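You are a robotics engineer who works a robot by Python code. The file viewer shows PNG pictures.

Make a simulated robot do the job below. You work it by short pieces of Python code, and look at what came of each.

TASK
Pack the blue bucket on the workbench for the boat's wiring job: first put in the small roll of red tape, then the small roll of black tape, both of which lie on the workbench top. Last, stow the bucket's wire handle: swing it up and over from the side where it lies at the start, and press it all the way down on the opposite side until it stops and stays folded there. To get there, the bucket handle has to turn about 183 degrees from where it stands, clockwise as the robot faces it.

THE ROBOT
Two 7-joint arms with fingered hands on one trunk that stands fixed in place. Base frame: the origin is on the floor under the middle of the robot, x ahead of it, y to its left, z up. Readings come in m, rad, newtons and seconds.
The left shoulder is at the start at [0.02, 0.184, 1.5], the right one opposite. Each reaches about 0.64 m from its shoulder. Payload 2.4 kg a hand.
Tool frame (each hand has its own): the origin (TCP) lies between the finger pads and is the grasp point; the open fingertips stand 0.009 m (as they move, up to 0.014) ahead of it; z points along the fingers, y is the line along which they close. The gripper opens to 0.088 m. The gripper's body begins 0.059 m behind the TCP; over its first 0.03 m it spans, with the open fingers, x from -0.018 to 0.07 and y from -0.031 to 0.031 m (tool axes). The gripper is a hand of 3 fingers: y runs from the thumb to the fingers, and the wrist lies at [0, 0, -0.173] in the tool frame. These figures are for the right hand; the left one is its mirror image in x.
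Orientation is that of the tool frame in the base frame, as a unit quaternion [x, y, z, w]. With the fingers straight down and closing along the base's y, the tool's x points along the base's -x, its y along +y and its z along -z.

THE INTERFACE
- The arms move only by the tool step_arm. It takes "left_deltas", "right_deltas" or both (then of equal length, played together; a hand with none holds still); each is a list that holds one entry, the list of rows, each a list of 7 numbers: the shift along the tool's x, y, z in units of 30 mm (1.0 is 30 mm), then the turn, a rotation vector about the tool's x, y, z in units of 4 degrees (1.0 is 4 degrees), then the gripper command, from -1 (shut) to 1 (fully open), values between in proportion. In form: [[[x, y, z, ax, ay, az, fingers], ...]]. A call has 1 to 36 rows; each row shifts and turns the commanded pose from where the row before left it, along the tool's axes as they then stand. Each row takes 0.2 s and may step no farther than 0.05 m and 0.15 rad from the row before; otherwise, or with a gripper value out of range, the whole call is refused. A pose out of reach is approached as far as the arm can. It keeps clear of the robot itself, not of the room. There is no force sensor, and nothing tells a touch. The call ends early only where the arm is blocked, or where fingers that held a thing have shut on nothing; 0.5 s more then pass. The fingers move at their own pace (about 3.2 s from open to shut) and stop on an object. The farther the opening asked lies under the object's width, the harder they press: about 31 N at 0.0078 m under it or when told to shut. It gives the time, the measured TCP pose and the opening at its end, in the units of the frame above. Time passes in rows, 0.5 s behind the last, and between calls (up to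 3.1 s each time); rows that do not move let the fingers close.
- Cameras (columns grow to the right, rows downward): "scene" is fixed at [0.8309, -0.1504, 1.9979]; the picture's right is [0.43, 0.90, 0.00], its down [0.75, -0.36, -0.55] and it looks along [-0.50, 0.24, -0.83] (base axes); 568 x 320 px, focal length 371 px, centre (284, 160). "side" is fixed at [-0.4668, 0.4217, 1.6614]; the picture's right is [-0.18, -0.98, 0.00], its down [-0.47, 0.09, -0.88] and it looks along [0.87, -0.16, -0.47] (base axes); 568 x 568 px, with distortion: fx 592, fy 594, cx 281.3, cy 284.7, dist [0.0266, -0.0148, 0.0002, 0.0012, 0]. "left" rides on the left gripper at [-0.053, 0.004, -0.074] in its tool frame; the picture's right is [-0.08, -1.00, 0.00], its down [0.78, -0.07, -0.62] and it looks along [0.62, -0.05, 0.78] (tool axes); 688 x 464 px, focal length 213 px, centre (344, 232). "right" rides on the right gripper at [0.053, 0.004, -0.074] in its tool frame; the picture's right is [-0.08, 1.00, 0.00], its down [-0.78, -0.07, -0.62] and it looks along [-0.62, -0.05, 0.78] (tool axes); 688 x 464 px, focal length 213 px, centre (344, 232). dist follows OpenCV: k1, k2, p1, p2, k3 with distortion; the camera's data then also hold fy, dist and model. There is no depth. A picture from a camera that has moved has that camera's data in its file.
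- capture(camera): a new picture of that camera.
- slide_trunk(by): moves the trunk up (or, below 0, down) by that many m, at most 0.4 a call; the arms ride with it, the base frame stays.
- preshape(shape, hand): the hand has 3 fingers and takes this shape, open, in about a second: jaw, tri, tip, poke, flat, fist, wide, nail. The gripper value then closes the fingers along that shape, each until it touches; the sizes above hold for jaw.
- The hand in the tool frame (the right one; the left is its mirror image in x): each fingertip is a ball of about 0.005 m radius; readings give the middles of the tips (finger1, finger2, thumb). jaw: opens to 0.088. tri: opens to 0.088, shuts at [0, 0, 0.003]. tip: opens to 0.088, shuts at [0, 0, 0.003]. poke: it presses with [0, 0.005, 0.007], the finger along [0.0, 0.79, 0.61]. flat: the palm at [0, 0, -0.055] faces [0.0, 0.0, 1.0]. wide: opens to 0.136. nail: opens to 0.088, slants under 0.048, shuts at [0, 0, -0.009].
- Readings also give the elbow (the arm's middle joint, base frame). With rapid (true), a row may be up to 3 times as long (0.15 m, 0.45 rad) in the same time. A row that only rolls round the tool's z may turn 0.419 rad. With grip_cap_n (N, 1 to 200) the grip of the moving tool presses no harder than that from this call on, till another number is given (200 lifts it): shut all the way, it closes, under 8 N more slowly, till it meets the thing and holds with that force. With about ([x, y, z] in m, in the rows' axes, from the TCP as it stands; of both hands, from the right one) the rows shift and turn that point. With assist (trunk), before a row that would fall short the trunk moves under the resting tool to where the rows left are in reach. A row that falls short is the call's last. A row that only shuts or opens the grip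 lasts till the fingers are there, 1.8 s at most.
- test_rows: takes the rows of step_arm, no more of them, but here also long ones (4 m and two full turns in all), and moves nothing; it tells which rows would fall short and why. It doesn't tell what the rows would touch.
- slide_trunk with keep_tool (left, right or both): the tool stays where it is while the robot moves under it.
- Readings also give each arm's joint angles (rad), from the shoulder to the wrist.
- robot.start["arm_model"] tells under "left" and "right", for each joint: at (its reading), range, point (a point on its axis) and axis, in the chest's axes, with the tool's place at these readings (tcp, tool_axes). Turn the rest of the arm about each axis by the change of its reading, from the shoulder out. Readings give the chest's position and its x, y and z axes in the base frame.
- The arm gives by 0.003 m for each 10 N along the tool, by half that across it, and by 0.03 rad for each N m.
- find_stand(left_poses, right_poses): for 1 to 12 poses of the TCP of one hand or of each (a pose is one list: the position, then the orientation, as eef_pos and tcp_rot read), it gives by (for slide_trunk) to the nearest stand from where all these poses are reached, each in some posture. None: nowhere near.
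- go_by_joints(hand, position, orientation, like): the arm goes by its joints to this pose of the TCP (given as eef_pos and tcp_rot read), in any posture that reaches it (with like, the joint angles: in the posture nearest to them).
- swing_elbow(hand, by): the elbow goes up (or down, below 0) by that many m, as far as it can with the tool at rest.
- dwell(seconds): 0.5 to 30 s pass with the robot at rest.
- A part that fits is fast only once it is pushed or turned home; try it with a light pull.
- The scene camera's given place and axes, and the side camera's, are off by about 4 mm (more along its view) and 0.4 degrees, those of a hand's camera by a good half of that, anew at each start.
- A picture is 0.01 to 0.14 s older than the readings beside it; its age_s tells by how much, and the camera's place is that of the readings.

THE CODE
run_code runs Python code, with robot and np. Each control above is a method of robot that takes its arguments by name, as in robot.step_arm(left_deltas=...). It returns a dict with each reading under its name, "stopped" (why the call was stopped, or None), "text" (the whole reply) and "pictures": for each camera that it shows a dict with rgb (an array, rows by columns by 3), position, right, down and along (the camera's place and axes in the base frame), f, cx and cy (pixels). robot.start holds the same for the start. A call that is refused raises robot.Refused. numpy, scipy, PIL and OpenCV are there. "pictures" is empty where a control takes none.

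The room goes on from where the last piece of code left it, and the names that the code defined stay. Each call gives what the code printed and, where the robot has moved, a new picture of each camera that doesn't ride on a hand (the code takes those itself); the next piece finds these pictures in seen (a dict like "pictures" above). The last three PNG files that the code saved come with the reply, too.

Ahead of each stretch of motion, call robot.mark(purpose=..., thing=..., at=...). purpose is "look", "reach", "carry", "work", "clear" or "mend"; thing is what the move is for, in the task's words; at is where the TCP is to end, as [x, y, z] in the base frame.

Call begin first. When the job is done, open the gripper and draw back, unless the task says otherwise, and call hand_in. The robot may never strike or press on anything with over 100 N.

Request:
begin()

```text
The code runs in /workdir/runs/start0.
time: 0.0
left_eef_pos: [0.2839, 0.3055, 1.4586]
left_tcp_rot: [0.001, 1.0, 0.0, 0.0]
left_finger_gap: 0.0881
left_shape: jaw
left_fingertips: [[-0.0086, 0.049, 0.003], [0.0076, 0.0495, 0.0032], [0.0004, -0.0501, 0.0019]]
left_joint angles: [2.731, -0.159, -0.691, 1.854, 0.424, -1.093, 0.754]
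left_elbow: [0.1328, 0.1627, 1.7103]
right_eef_pos: [0.3714, -0.2738, 1.3964]
right_tcp_rot: [0.0, 1.0, 0.0, 0.0]
right_finger_gap: 0.0881
right_shape: jaw
right_fingertips: [[0.0084, 0.0488, 0.0041], [-0.0088, 0.049, 0.0045], [0.0002, -0.0493, 0.0034]]
right_joint angles: [2.52, 0.351, 0.023, 1.52, -0.354, -1.005, -1.566]
right_elbow: [0.1723, -0.2647, 1.6665]
trunk travel left (down, up): [-0.714, 0.116]
chest position: [0.0005, -0.001, 1.4993]
chest axes: [[1.0, 0.0, -0.0002], [0.0, 1.0, 0.0], [0.0002, 0.0, 1.0]]
at 0 s; pictures: scene, side
```

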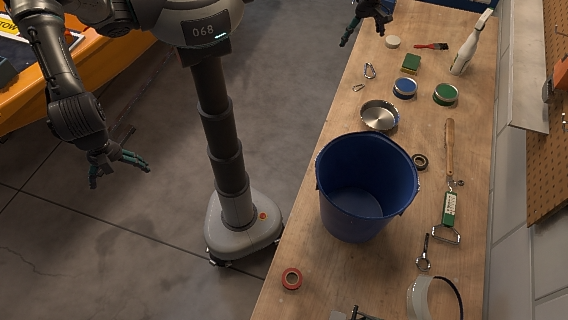

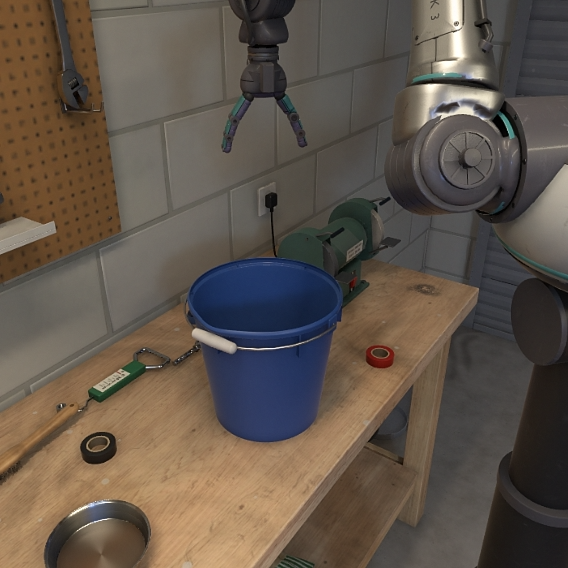

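```python
import cv2, json
from PIL import Image
print(robot.start.keys())
print(robot.start['arm_model'])
P={}
for c in ['scene','side','left','right']:
    r=robot.capture(camera=c)
    p=r['pictures'][c]
    P[c]=p
    print(c,{k:(v if k!='rgb' else v.shape) for k,v in p.items()})
def save(img,name,s=1,box=None):
    if box is not None:
        img=img[box[1]:box[3],box[0]:box[2]]
    img=cv2.resize(np.asarray(img),None,fx=s,fy=s,interpolation=cv2.INTER_CUBIC)
    Image.fromarray(img).save(name)
save(P['scene']['rgb'],'scene.png',3)
save(P['left']['rgb'],'left.png',2)
save(P['right']['rgb'],'right.png',2)
```

```text
dict_keys(['stopped', 'text', 'time', 'left_eef_pos', 'left_tcp_rot', 'left_finger_gap', 'left_shape', 'left_fingertips', 'left_joint angles', 'left_elbow', 'right_eef_pos', 'right_tcp_rot', 'right_finger_gap', 'right_shape', 'right_fingertips', 'right_joint angles', 'right_elbow', 'trunk travel left (down, up)', 'chest position', 'chest axes', 'pictures', 'arm_model'])
{'left': {'at': [2.73161, -0.15813, -0.69045, 1.85354, 0.42377, -1.09327, 0.75328], 'range': [[-1.15192, 2.96706], [-0.40143, 2.56563], [-2.56563, 2.56563], [0.03491, 2.51327], [-2.86234, 2.86234], [-2.00713, 2.00713], [-3.00197, 3.00197]], 'point': [[0.0196, 0.1232, 0.0002], [0.0196, 0.1844, 0.0002], [0.0479, 0.1731, 0.0652], [0.1333, 0.1632, 0.2113], [0.1916, 0.2096, 0.2], [0.2828, 0.3069, 0.1311], [0.2829, 0.3069, 0.0761]], 'axis': [[0.0, -1.0, 0.0], [-0.9172, 0.0, 0.3983], [-0.3934, 0.1574, -0.9058], [-0.5358, 0.7614, 0.365], [-0.6077, -0.6479, 0.4593], [0.7295, -0.684, 0.0003], [-0.0004, 0.0001, 1.0]], 'slides': [False, False, False, False, False, False, False], 'tcp': [0.2829, 0.3069, -0.042], 'tool_axes': [[-1.0, 0.0, -0.0004], [0.0, 1.0, -0.0001], [0.0004, -0.0001, -1.0]]}, 'right':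 {'at': [2.5206, 0.35099, 0.02304, 1.51966, -0.3543, -1.00566, -1.56608], 'range': [[-1.15192, 2.96706], [-0.40143, 2.56563], [-2.56563, 2.56563], [0.03491, 2.51327], [-2.86234, 2.86234], [-2.00713, 2.00713], [-3.00197, 3.00197]], 'point': [[0.0196, -0.1231, 0.0002], [0.0196, -0.1843, 0.0002], [0.0588, -0.209, 0.0551], [0.1717, -0.266, 0.1679], [0.2446, -0.2747, 0.1508], [0.3714, -0.2741, 0.0705], [0.3714, -0.2741, 0.0155]], 'axis': [[0.0, -1.0, 0.0], [0.8135, 0.0, -0.5816], [0.5461, -0.3438, 0.7639], [0.1812, 0.9388, 0.293], [0.8447, 0.004, -0.5353], [0.0047, -1.0, 0.0], [0.0004, 0.0, -1.0]], 'slides': [False, False, False, False, False, False, False], 'tcp': [0.3715, -0.2741, -0.1026], 'tool_axes': [[-1.0, 0.0001, -0.0004], [0.0001, 1.0, 0.0], [0.0004, 0.0, -1.0]]}}
scene {'position': array([ 0.8309, -0.1504,  1.9979]), 'right': array([0.4334, 0.9012, 0.    ]), 'down': array([ 0.7509, -0.3611, -0.5529]), 'along': array([-0.4983,  0.2396, -0.8333]), 'f': 371.3, 'cx': 284.0, 'cy': 160.0, 'age_s': 0.054, 'rgb': (320, 568, 3)}
side {'position': array([-0.4668,  0.4217,  1.6614]), 'right': array([-0.1845, -0.9828,  0.    ]), 'down': array([-0.466 ,  0.0875, -0.8805]), 'along': array([ 0.8654, -0.1624, -0.4741]), 'f': 592.0, 'cx': 281.3, 'cy': 284.7, 'fy': 594.0, 'dist': array([ 0.0266, -0.0148,  0.0002,  0.0012,  0.    ]), 'model': 'radial', 'age_s': 0.043, 'rgb': (568, 568, 3)}
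left {'position': array([0.3364, 0.3104, 1.5314]), 'right': array([ 0.0842, -0.9964,  0.002 ]), 'down': array([-0.782 , -0.0648,  0.6199]), 'along': array([-0.6175, -0.0538, -0.7847]), 'f': 212.6, 'cx': 344.0, 'cy': 232.0, 'age_s': 0.026, 'rgb': (464, 688, 3)}
right {'position': array([ 0.3188, -0.2698,  1.4709]), 'right': array([0.0855, 0.9963, 0.0013]), 'down': array([ 0.7806, -0.0679,  0.6213]), 'along': array([ 0.619 , -0.0521, -0.7836]), 'f': 212.6, 'cx': 344.0, 'cy': 232.0, 'age_s': 0.043, 'rgb': (464, 688, 3)}
at 0 s; pictures: scene.png, left.png, right.png
```

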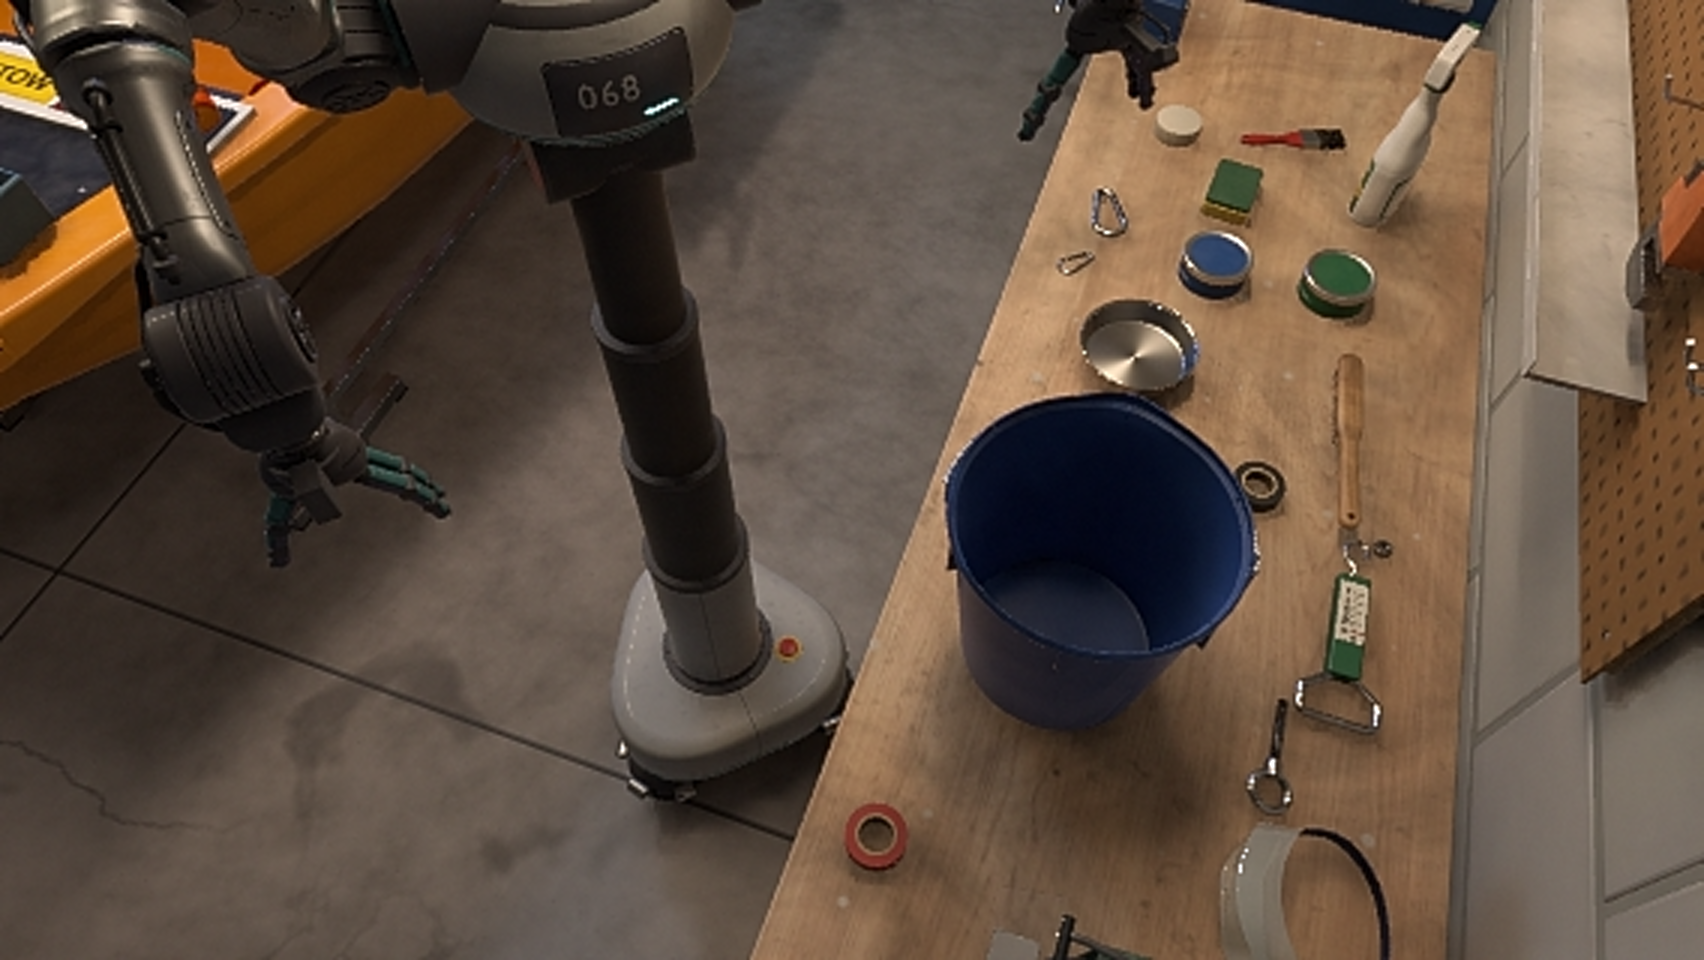

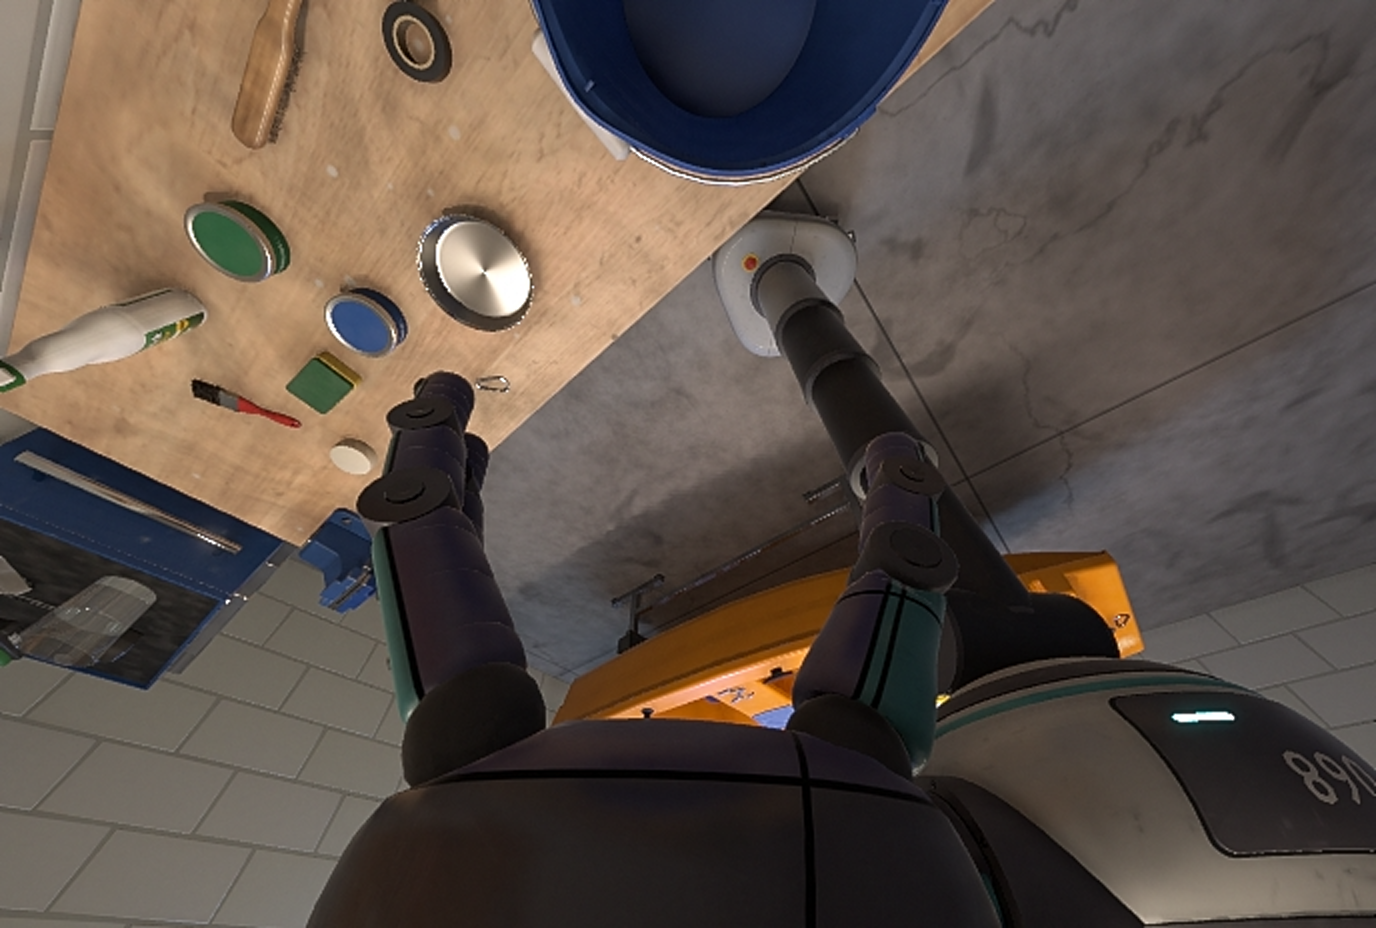

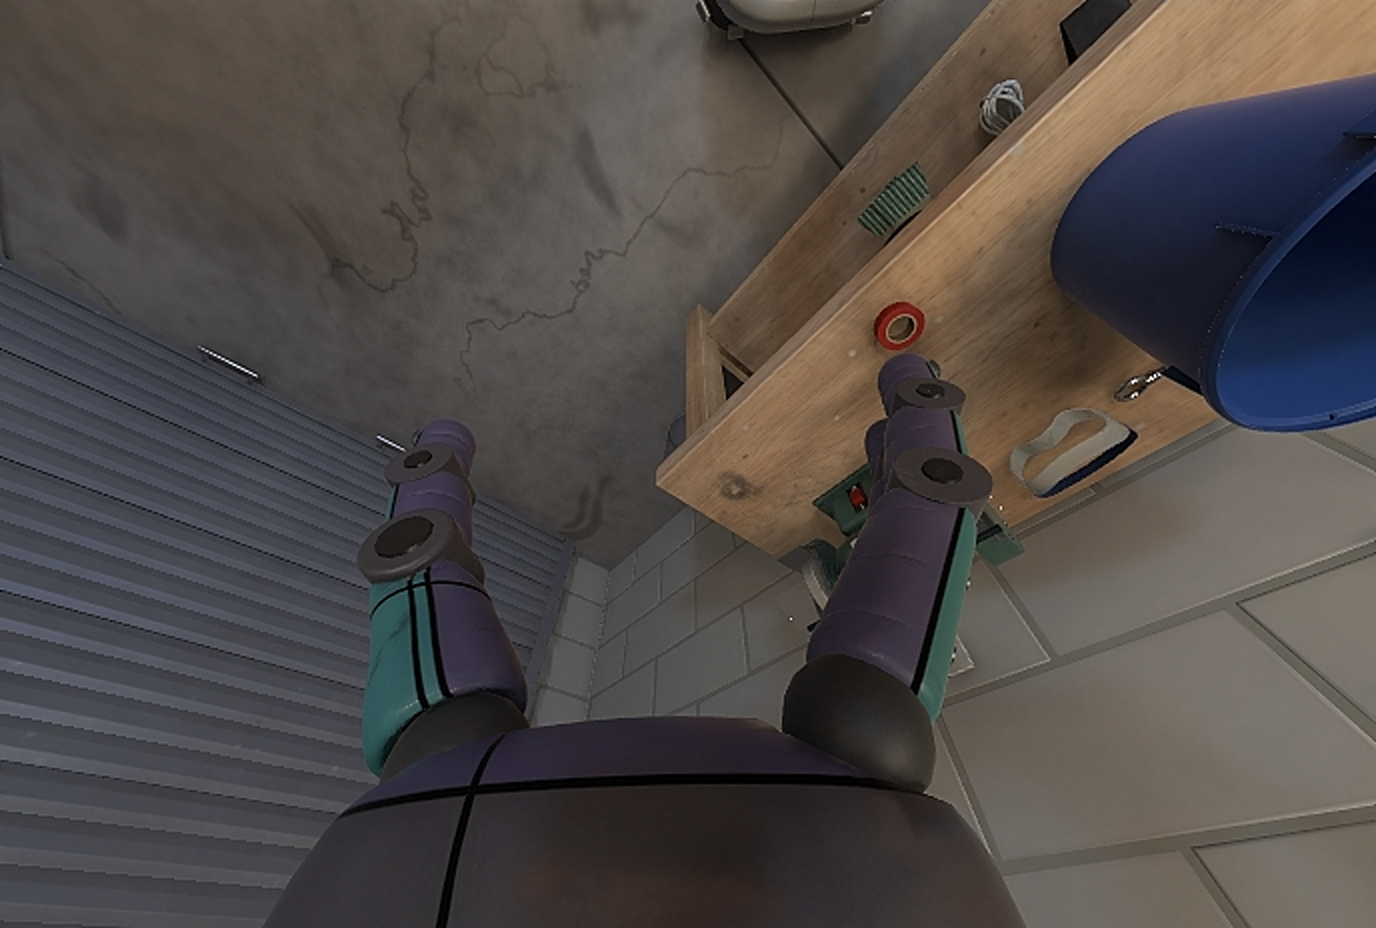

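```python
from scipy.spatial.transform import Rotation as R
from scipy.optimize import least_squares
np.set_printoptions(precision=4,suppress=True)
def ray(p,u,v):
    fx=p['f'];fy=p.get('fy',fx)
    if 'dist' in p:
        K=np.array([[fx,0,p['cx']],[0,fy,p['cy']],[0,0,1]])
        x,y=cv2.undistortPoints(np.array([[[u,v]]],float),K,np.array(p['dist']))[0,0]
    else:
        x=(u-p['cx'])/fx;y=(v-p['cy'])/fy
    d=x*np.array(p['right'])+y*np.array(p['down'])+np.array(p['along'])
    return np.array(p['position']),d/np.linalg.norm(d)
def proj(p,X):
    X=np.atleast_2d(X)-p['position']
    z=X@p['along'];x=X@p['right']/z;y=X@p['down']/z
    fx=p['f'];fy=p.get('fy',fx)
    if 'dist' in p:
        k1,k2,p1,p2,k3=p['dist'];r2=x*x+y*y;k=1+k1*r2+k2*r2**2+k3*r2**3
        x,y=x*k+2*p1*x*y+p2*(r2+2*x*x),y*k+p1*(r2+2*y*y)+2*p2*x*y
    return np.stack([x*fx+p['cx'],y*fy+p['cy']],1)
def tri(obs):
    A=np.zeros((3,3));b=np.zeros(3);rs=[]
    for p,u,v in obs:
        o,d=ray(p,u,v);M=np.eye(3)-np.outer(d,d);A+=M;b+=M@o;rs.append((o,M))
    X=np.linalg.solve(A,b)
    return X,[round(float(np.linalg.norm(M@(X-o))),4) for o,M in rs]
def onz(p,u,v,z):
    o,d=ray(p,u,v);return o+d*(z-o[2])/d[2]
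print('red',tri([(P['scene'],876/3,834/3),(P['side'],380,352.5),(P['right'],902/2,327/2)]))
print('black',tri([(P['scene'],1261/3,483/3),(P['side'],98,443),(P['left'],414/2,41/2)]))
save(P['side']['rgb'],'a.png',6,(160,230,410,460))
save(P['scene']['rgb'],'b.png',8,(295,115,445,255))
save(P['left']['rgb'],'c.png',5,(170,0,500,130))
```

```text
red (array([0.559, 0.005, 0.904]), [0.0011, 0.0031, 0.0039])
black (array([0.3865, 0.5989, 0.9037]), [0.003, 0.0018, 0.0042])
at 0 s; pictures: a.png, b.png, c.png
```

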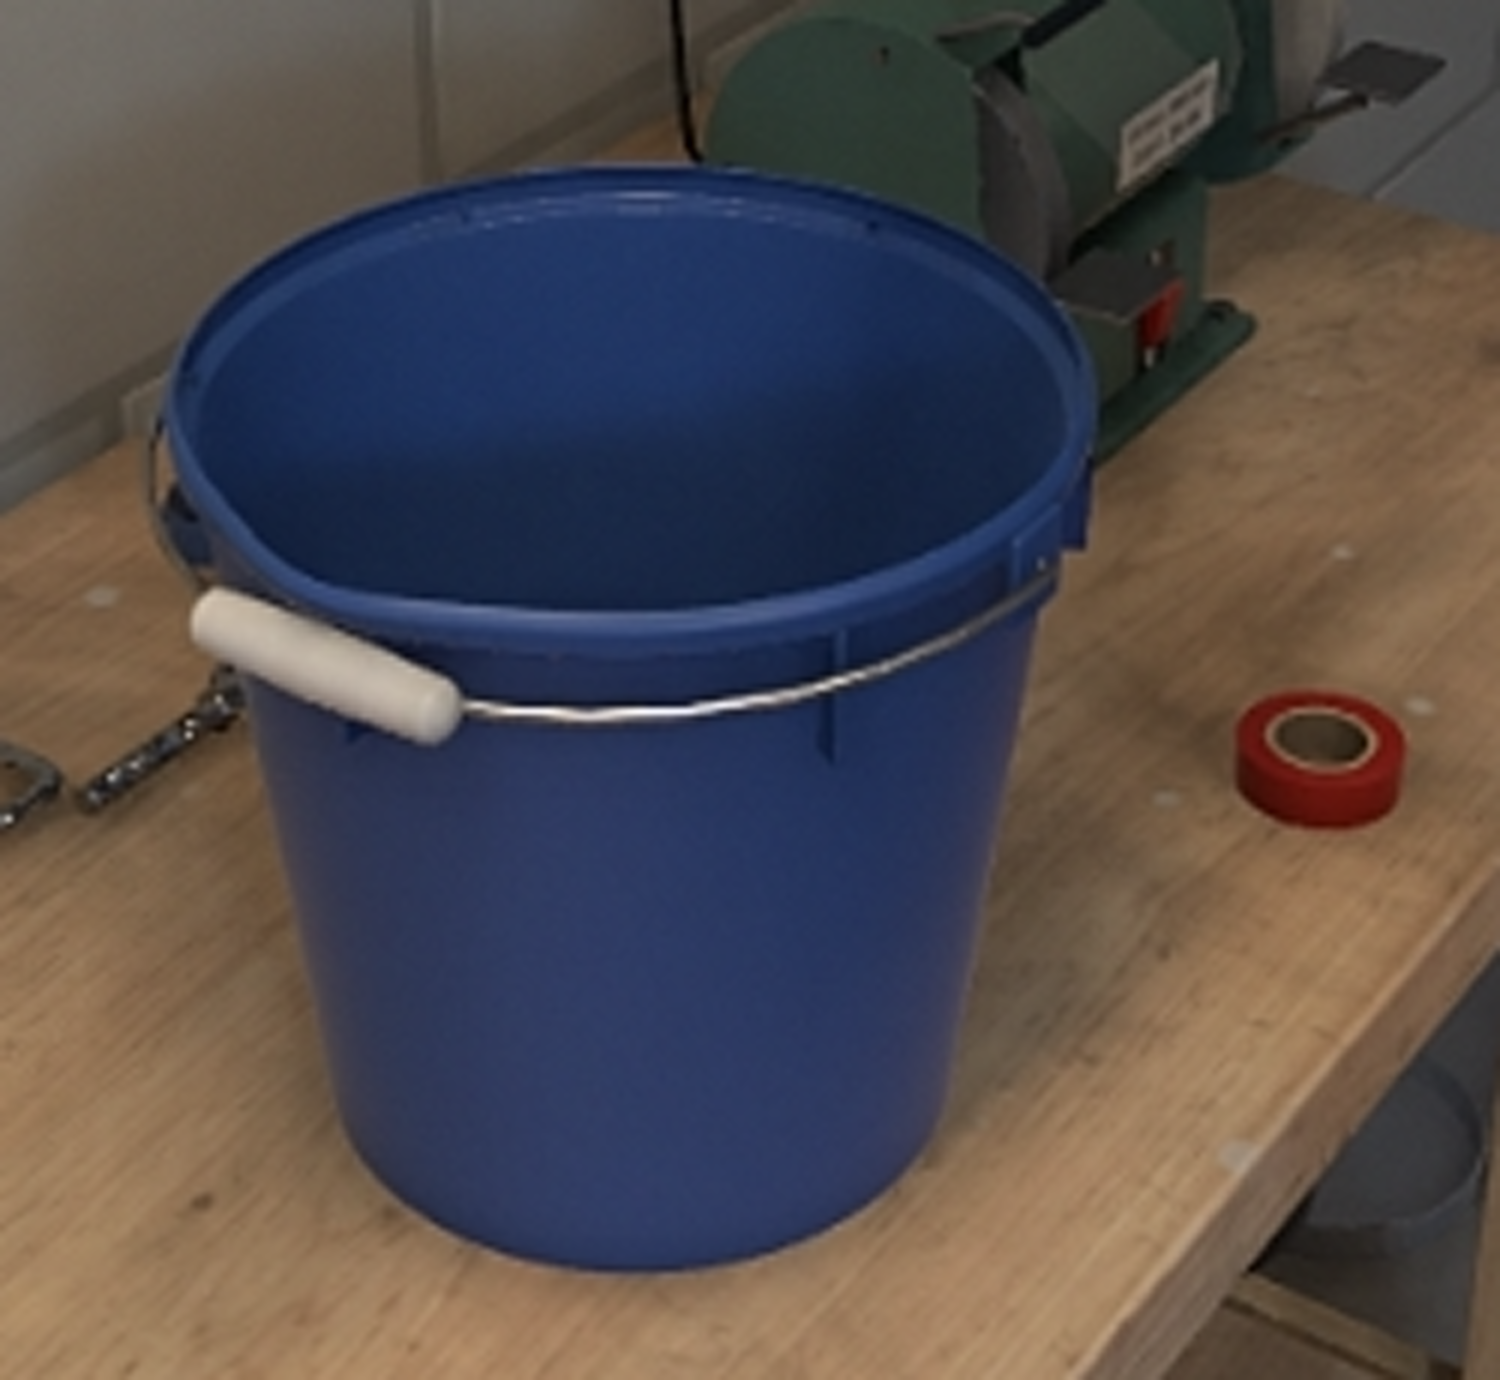

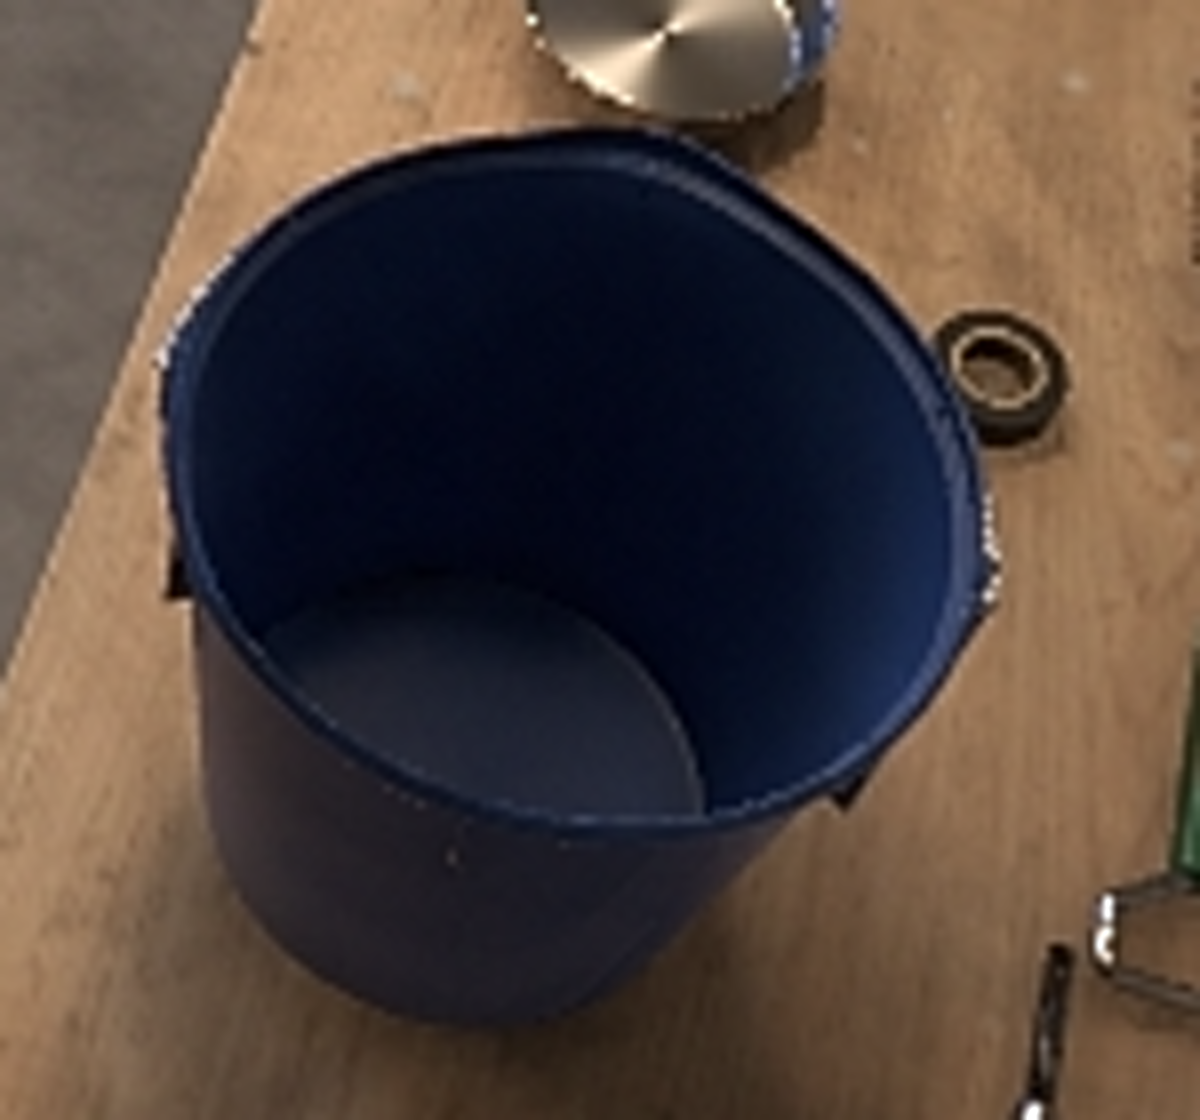

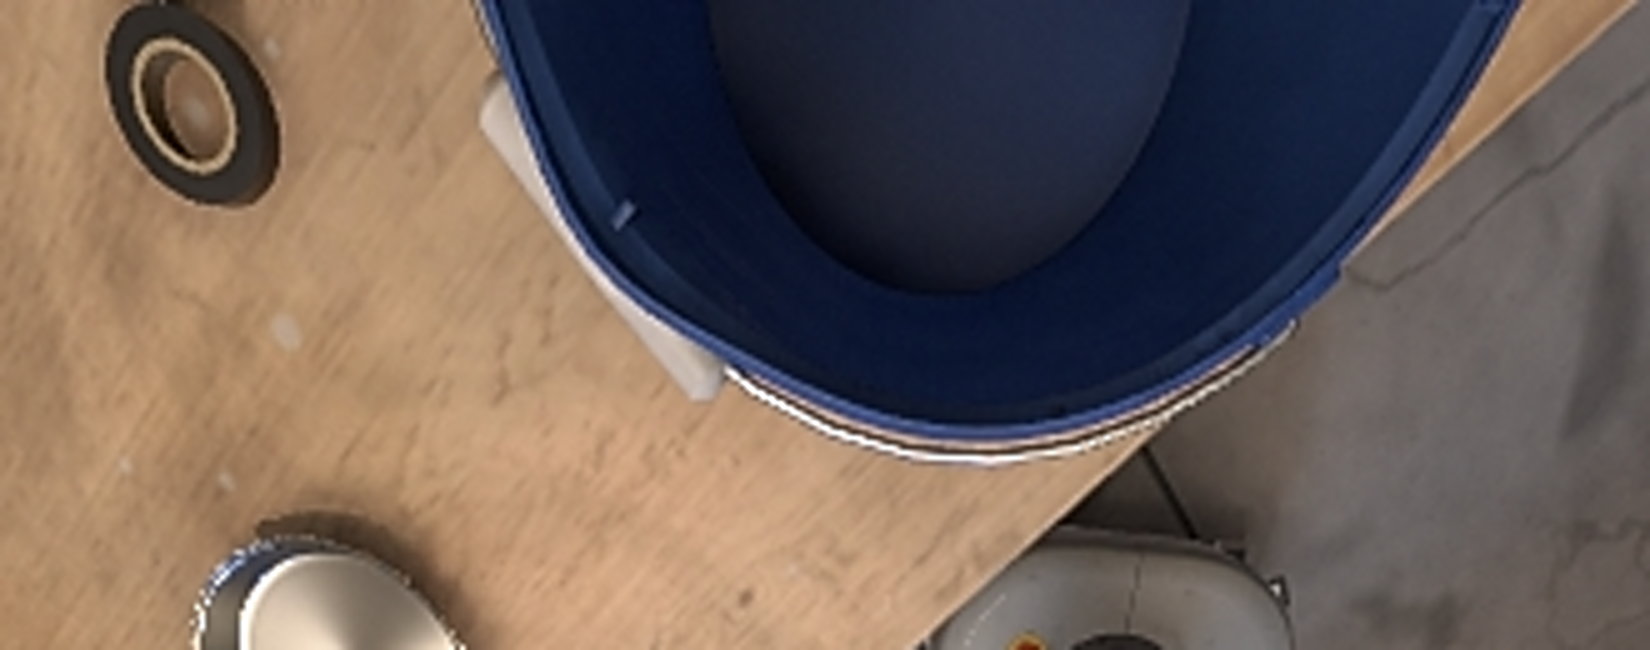

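```python
def cp(pts,ox,oy,s): return [(ox+(x+.5)/s-.5,oy+(y+.5)/s-.5) for x,y in pts]
rim={'side':cp([(640,172),(400,211),(260,292),(175,400),(900,211),(1045,302),(1090,410),(1040,500),(900,582),(640,625)],160,230,6),
'scene':cp([(640,828),(450,795),(300,700),(195,570),(172,420),(230,280),(400,165),(850,255),(950,390),(980,550),(900,720),(780,802)],295,115,8),
'left':cp([(485,20),(850,415),(980,432),(1150,395),(1400,200),(1500,30)],170,0,5),
'right':cp([(1213,370),(1245,280),(1330,200),(1240,420),(1300,428)],0,0,2)}
def circ(c,r,n=720):
    t=np.linspace(0,2*np.pi,n);return np.stack([c[0]+r*np.cos(t),c[1]+r*np.sin(t),np.full(n,c[2])],1)
def fitc(obs,x0):
    def res(x):
        o=[]
        for c,pts in obs.items():
            p=P[c] if isinstance(c,str) else c
            for u,v in pts:
                X=onz(p,u,v,x[2]);o.append(np.hypot(*(X[:2]-x[:2]))-x[3])
        return o
    s=least_squares(res,x0);return s.x,np.array(s.fun)
x,f=fitc(rim,[.45,.3,1.13,.13]);print(x,f)
rimx=x
base={'side':cp([(350,1140),(420,1215),(520,1258),(640,1272),(760,1255),(860,1205),(925,1140)],160,230,6),
'scene':cp([(215,790),(280,900),(400,1000),(500,1025),(600,1000)],295,115,8),
'right':cp([(1052,255),(1065,205),(1110,152),(1160,120)],0,0,2)}
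x,f=fitc(base,[.45,.3,.88,.1]);print(x,f)
# grip ends
a=cp([(205,617),(447,710)],160,230,6);b=cp([(500,95),(722,385)],170,0,5)
g1=tri([(P['side'],*a[0]),(P['left'],*b[0])]);g2=tri([(P['side'],*a[1]),(P['left'],*b[1])]);print(g1,g2)
# table marks
print(tri([(P['side'],*cp([(1420,706)],160,230,6)[0]),(P['scene'],*cp([(843,902)],0,0,3)[0]),(P['right'],*cp([(851,353)],0,0,2)[0])]))
print(tri([(P['side'],*cp([(1240,1155)],160,230,6)[0]),(P['right'],*cp([(1018,148)],0,0,2)[0])]))
print(tri([(P['scene'],*cp([(1288,376)],0,0,3)[0]),(P['left'],*cp([(333,171)],0,0,2)[0])]))
print(tri([(P['scene'],*cp([(1037,379)],0,0,3)[0]),(P['left'],*cp([(576,299)],0,0,2)[0])]))
save(P['right']['rgb'],'a.png',6,(420,20,688,230))
save(P['side']['rgb'],'b.png',3)
```

```text
[0.4517 0.2784 1.144  0.1369] [ 0.0067  0.0024 -0.0049 -0.0004  0.0051 -0.0004 -0.0011 -0.0021 -0.0026
 -0.0039 -0.0016 -0.0017 -0.0029 -0.0001 -0.0012 -0.0029 -0.0033  0.0007
 -0.0013 -0.0019 -0.0024 -0.0012  0.0107  0.0051  0.0014 -0.0013 -0.0031
 -0.0072  0.0028  0.0134  0.0063 -0.0019 -0.0054]
[0.4513 0.278  0.8828 0.0993] [ 0.0027  0.0002 -0.002  -0.0034 -0.0034 -0.0038 -0.0014 -0.0009 -0.0109
 -0.0051  0.0005  0.0021  0.004   0.0095  0.0075  0.0044]
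(array([0.376, 0.413, 1.125]), [0.0013, 0.0013]) (array([0.3172, 0.3528, 1.1258]), [0.0016, 0.0016])
(array([ 0.5984, -0.0505,  0.8846]), [0.0037, 0.0018, 0.0047])
(array([0.3698, 0.0959, 0.884 ]), [0.0027, 0.0027])
(array([0.2557, 0.7531, 0.8741]), [0.0029, 0.0029])
(array([0.1172, 0.4605, 0.8671]), [0.0029, 0.0029])
at 0 s; pictures: a.png, b.png
```

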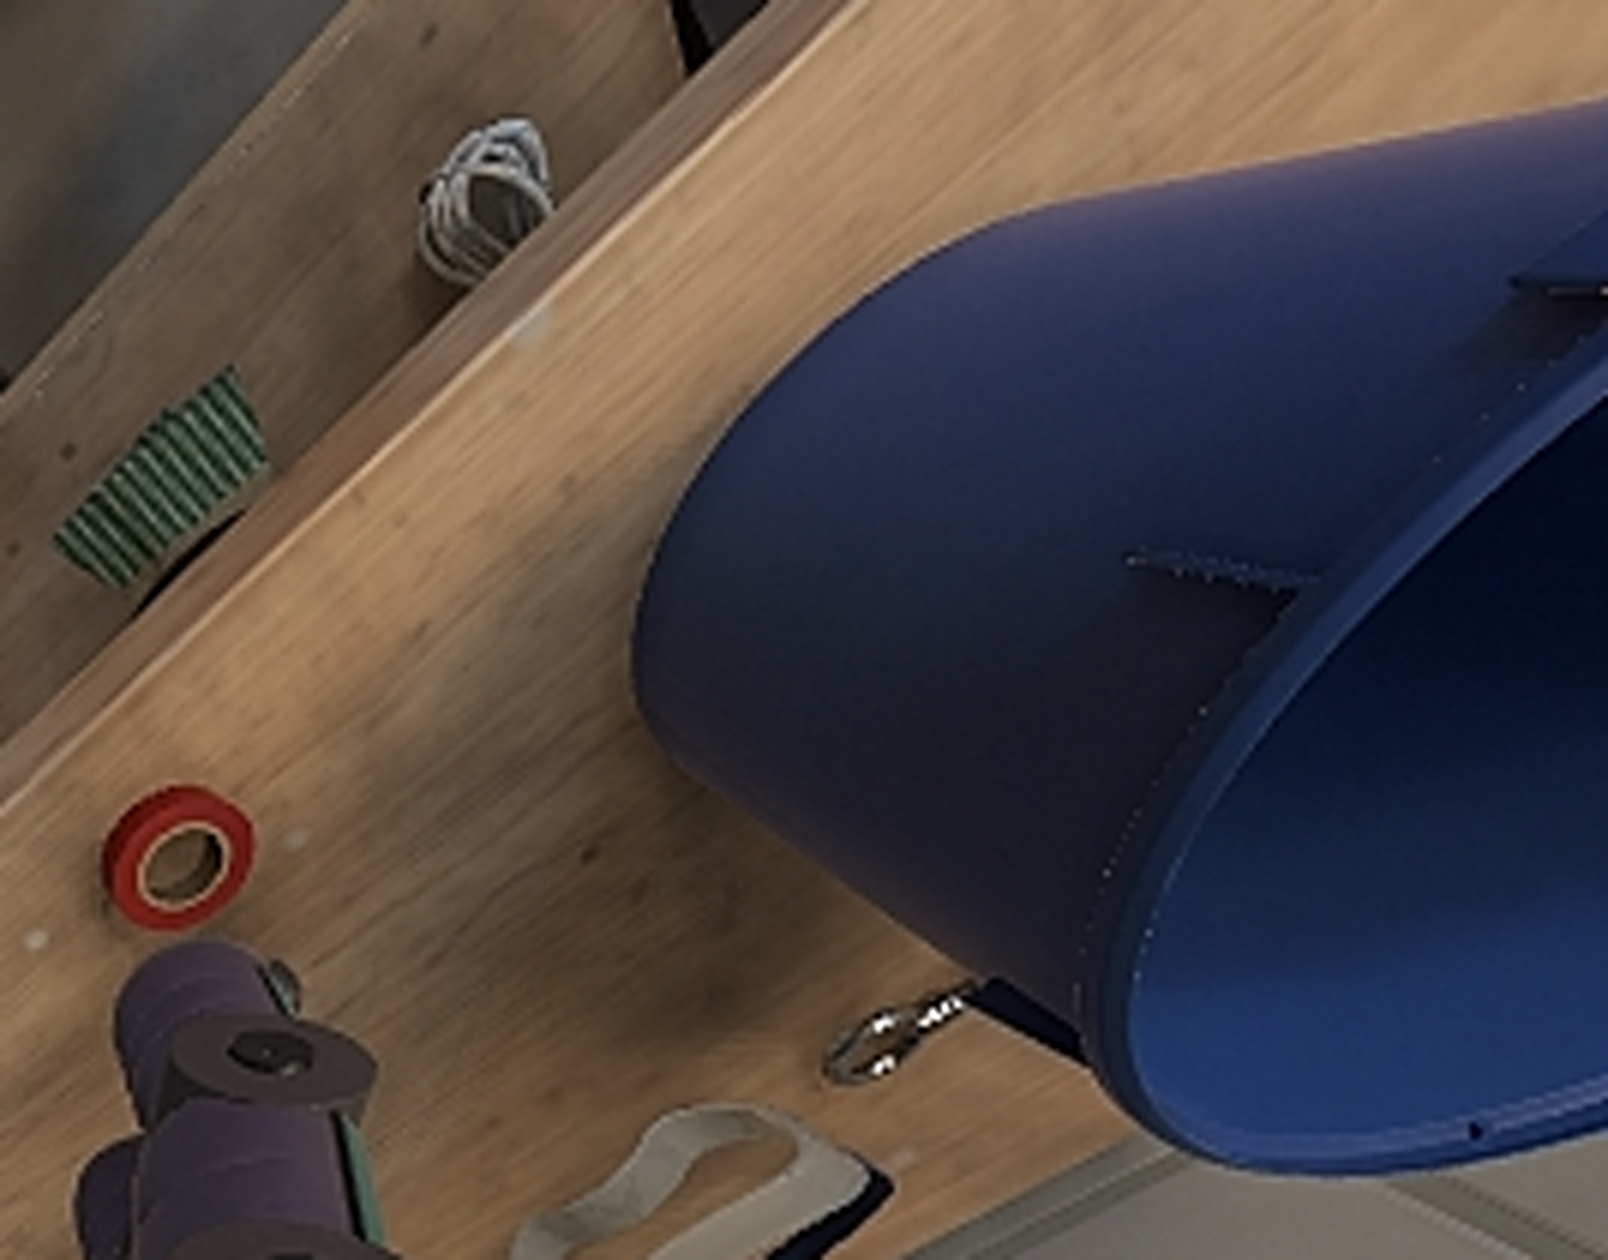

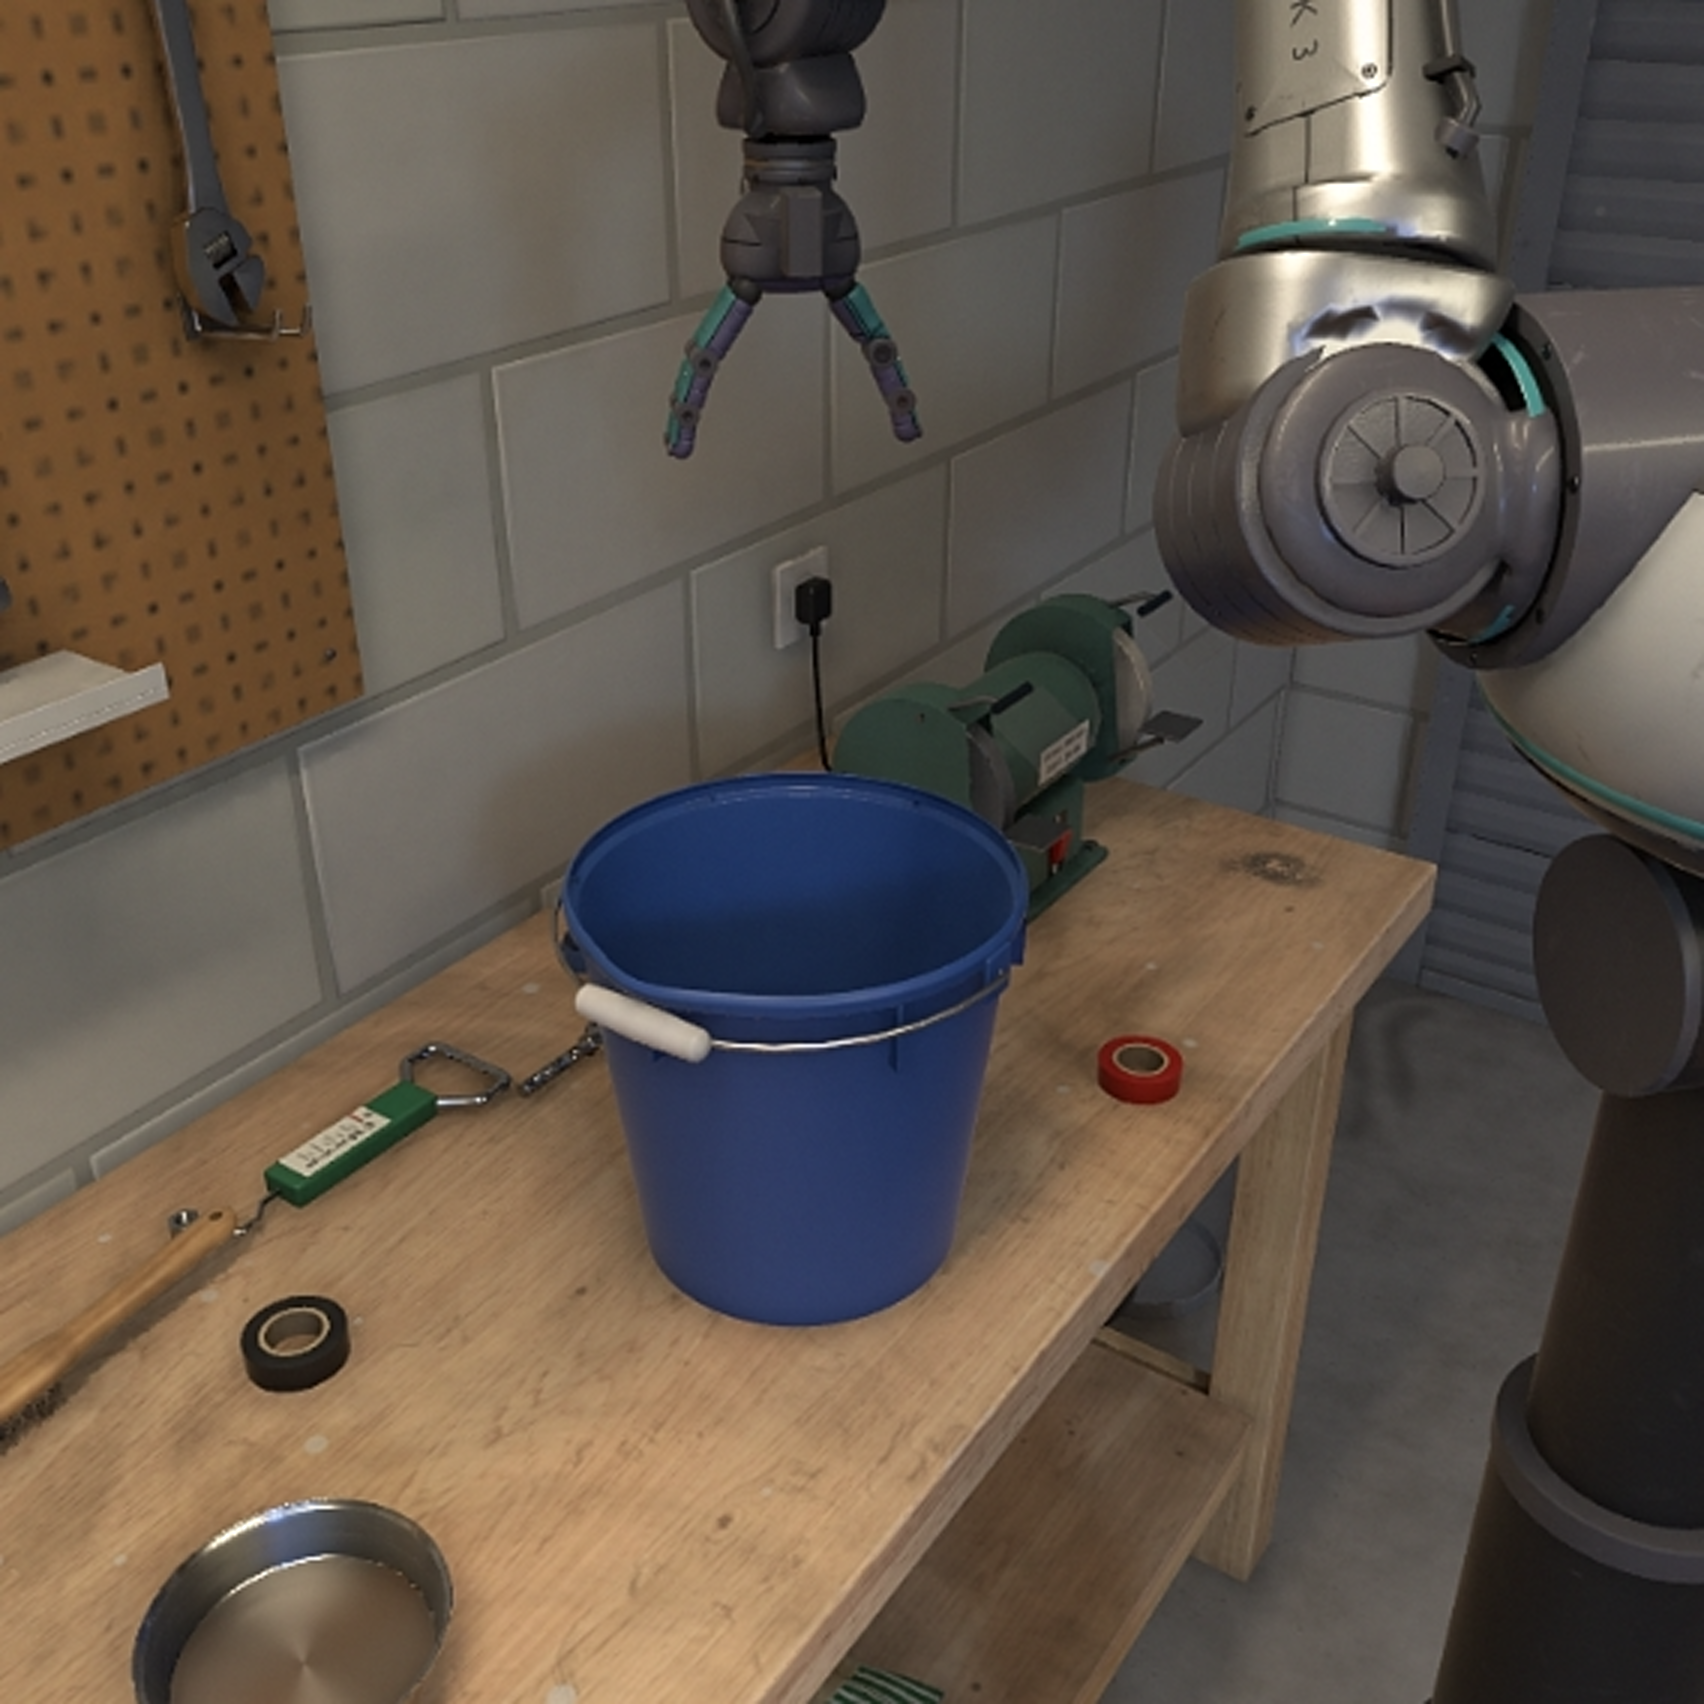

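```python
from scipy.spatial.transform import Slerp, RotationSpline
from scipy.interpolate import CubicSpline, PchipInterpolator
AM=robot.start['arm_model']
def fk(q,chest,hand='left'):
    m=AM[hand];Rm=np.eye(3);t=np.zeros(3);pts=[];axs=[]
    for i in range(7):
        p=np.array(m['point'][i]);a=np.array(m['axis'][i]);a=a/np.linalg.norm(a)
        pts.append(Rm@p+t);axs.append(Rm@a)
        Ri=R.from_rotvec(a*(q[i]-m['at'][i])).as_matrix()
        t=t+Rm@(p-Ri@p);Rm=Rm@Ri
    T=np.array(m['tool_axes']).T
    return Rm@np.array(m['tcp'])+t+chest,Rm@T,np.array(pts)+chest,np.array(axs)
S=robot.start
def unit(v): v=np.array(v,float);return v/np.linalg.norm(v)
def ori(z,y):
    z=unit(z);y=np.array(y,float);y=unit(y-z*(y@z));return R.from_matrix(np.stack([np.cross(y,z),y,z],1))
def tilted(az,t):
    az=np.radians(az);t=np.radians(t)
    return ori([np.sin(t)*np.cos(az),np.sin(t)*np.sin(az),-np.cos(t)],[-np.sin(az),np.cos(az),0])
def cur(): return np.array(S['left_eef_pos']),R.from_quat(S['left_tcp_rot'])
def g_of(gap): return float(np.clip(gap/0.088*2-1,-1,1))
def rows_from(poses,gaps,start=None):
    p0,r0=start or cur();rows=[]
    if np.isscalar(gaps): gaps=[gaps]*len(poses)
    for (p,r),g in zip(poses,gaps):
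        d=r0.inv().apply(p-p0)/0.03;w=np.degrees((r0.inv()*r).as_rotvec())/4
        rows.append([*map(float,d),*map(float,w),g_of(g)]);p0,r0=p,r
    return rows
def ease(n,ramp=0.25):
    t=(np.arange(n)+.5)/n;v=np.minimum(1,np.minimum(t,1-t)/ramp);v=np.sin(v*np.pi/2);return np.cumsum(v)/v.sum()
def line(p1,r1,n,start=None):
    p0,r0=start or cur();sl=Slerp([0,1],R.concatenate([r0,r1]))
    return [(p0+(np.array(p1)-p0)*s,sl(min(s,1))) for s in ease(n)]
def show(r):
    for k in ['stopped','time','left_eef_pos','left_tcp_rot','left_finger_gap','left_fingertips','left_joint angles','left_elbow','chest position']: print(k,r.get(k))
red=np.array([0.559,0.005,0.895]);blk=np.array([0.3865,0.599,0.895])
for t in (38,42,45,50):
    print(t,robot.find_stand(left_poses=[[*red,*tilted(-18.4,t).as_quat()]])['text'])
for t in (33,37,40,45):
    print(t,robot.find_stand(left_poses=[[*blk,*tilted(48.5,t).as_quat()]])['text'])
rows=rows_from(line([0.535,0.013,1.36],tilted(-18.4,45),14),0.088)
r=robot.test_rows(left_deltas=[rows]);print(r)
# bench edge
for u,v in [(752/3,958/3),(1095/3,55/3)]: print(onz(P['scene'],u,v,0.883))
for u,v in [(1450/3,958/3),(1494/3,55/3)]: print(onz(P['scene'],u,v,0.883))
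# overlay skeleton
def overlay(p,curves,name,s=3,box=None,dots=()):
    img=p['rgb'];ox=oy=0
    if box is not None: img=img[box[1]:box[3],box[0]:box[2]];ox,oy=box[:2]
    img=cv2.resize(np.ascontiguousarray(img),None,fx=s,fy=s,interpolation=cv2.INTER_CUBIC)
    for c in curves:
        c=np.atleast_2d(c);c=c[(c-p['position'])@p['along']>0.01]
        if len(c)<2: continue
        uv=(proj(p,c)-[ox,oy]+.5)*s-.5
        cv2.polylines(img,[np.round(uv*4).astype(np.int32)],False,(0,255,0),1,cv2.LINE_AA,2)
    for d in dots:
        uv=(proj(p,d)[0]-[ox,oy]+.5)*s-.5;cv2.circle(img,tuple(int(round(k)) for k in uv),3,(255,255,0),-1)
    Image.fromarray(img).save(name)
def tips(S,h='left'): return np.array(S[h+'_eef_pos'])+R.from_quat(S[h+'_tcp_rot']).apply(S[h+'_fingertips'])
ch=np.array(S['chest position'])
tr,Rr,pr,ar=fk(S['right_joint angles'],ch,'right');tl,Rl,pl,al=fk(S['left_joint angles'],ch)
overlay(P['scene'],[np.vstack([pr,tr])],'a.png',6,(0,0,200,200),dots=list(pr)+list(tips(S,'right')))
overlay(P['side'],[np.vstack([pl,tl])],'b.png',4,(200,0,568,260),dots=list(pl)+list(tips(S)))
```

```text
38 by: None
42 by: None
45 by: None
50 by: -0.5
33 by: None
37 by: None
40 by: None
45 by: -0.5
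{'stopped': None, 'text': 'every row is in reach\nleft fingertips at the last pose, as now bent (base frame): [[0.558, 0.059, 1.363], [0.547, 0.062, 1.352], [0.521, -0.033, 1.357]]', 'every row is in reach': '', 'left fingertips at the last pose, as now bent (base frame)': [[0.558, 0.059, 1.363], [0.547, 0.062, 1.352], [0.521, -0.033, 1.357]], 'pictures': {}}
[ 0.607  -0.1465  0.883 ]
[-0.4057  0.8778  0.883 ]
[0.8898 0.4416 0.883 ]
[-0.1275  1.4561  0.883 ]
at 0 s; pictures: scene, side, a.png, b.png
```

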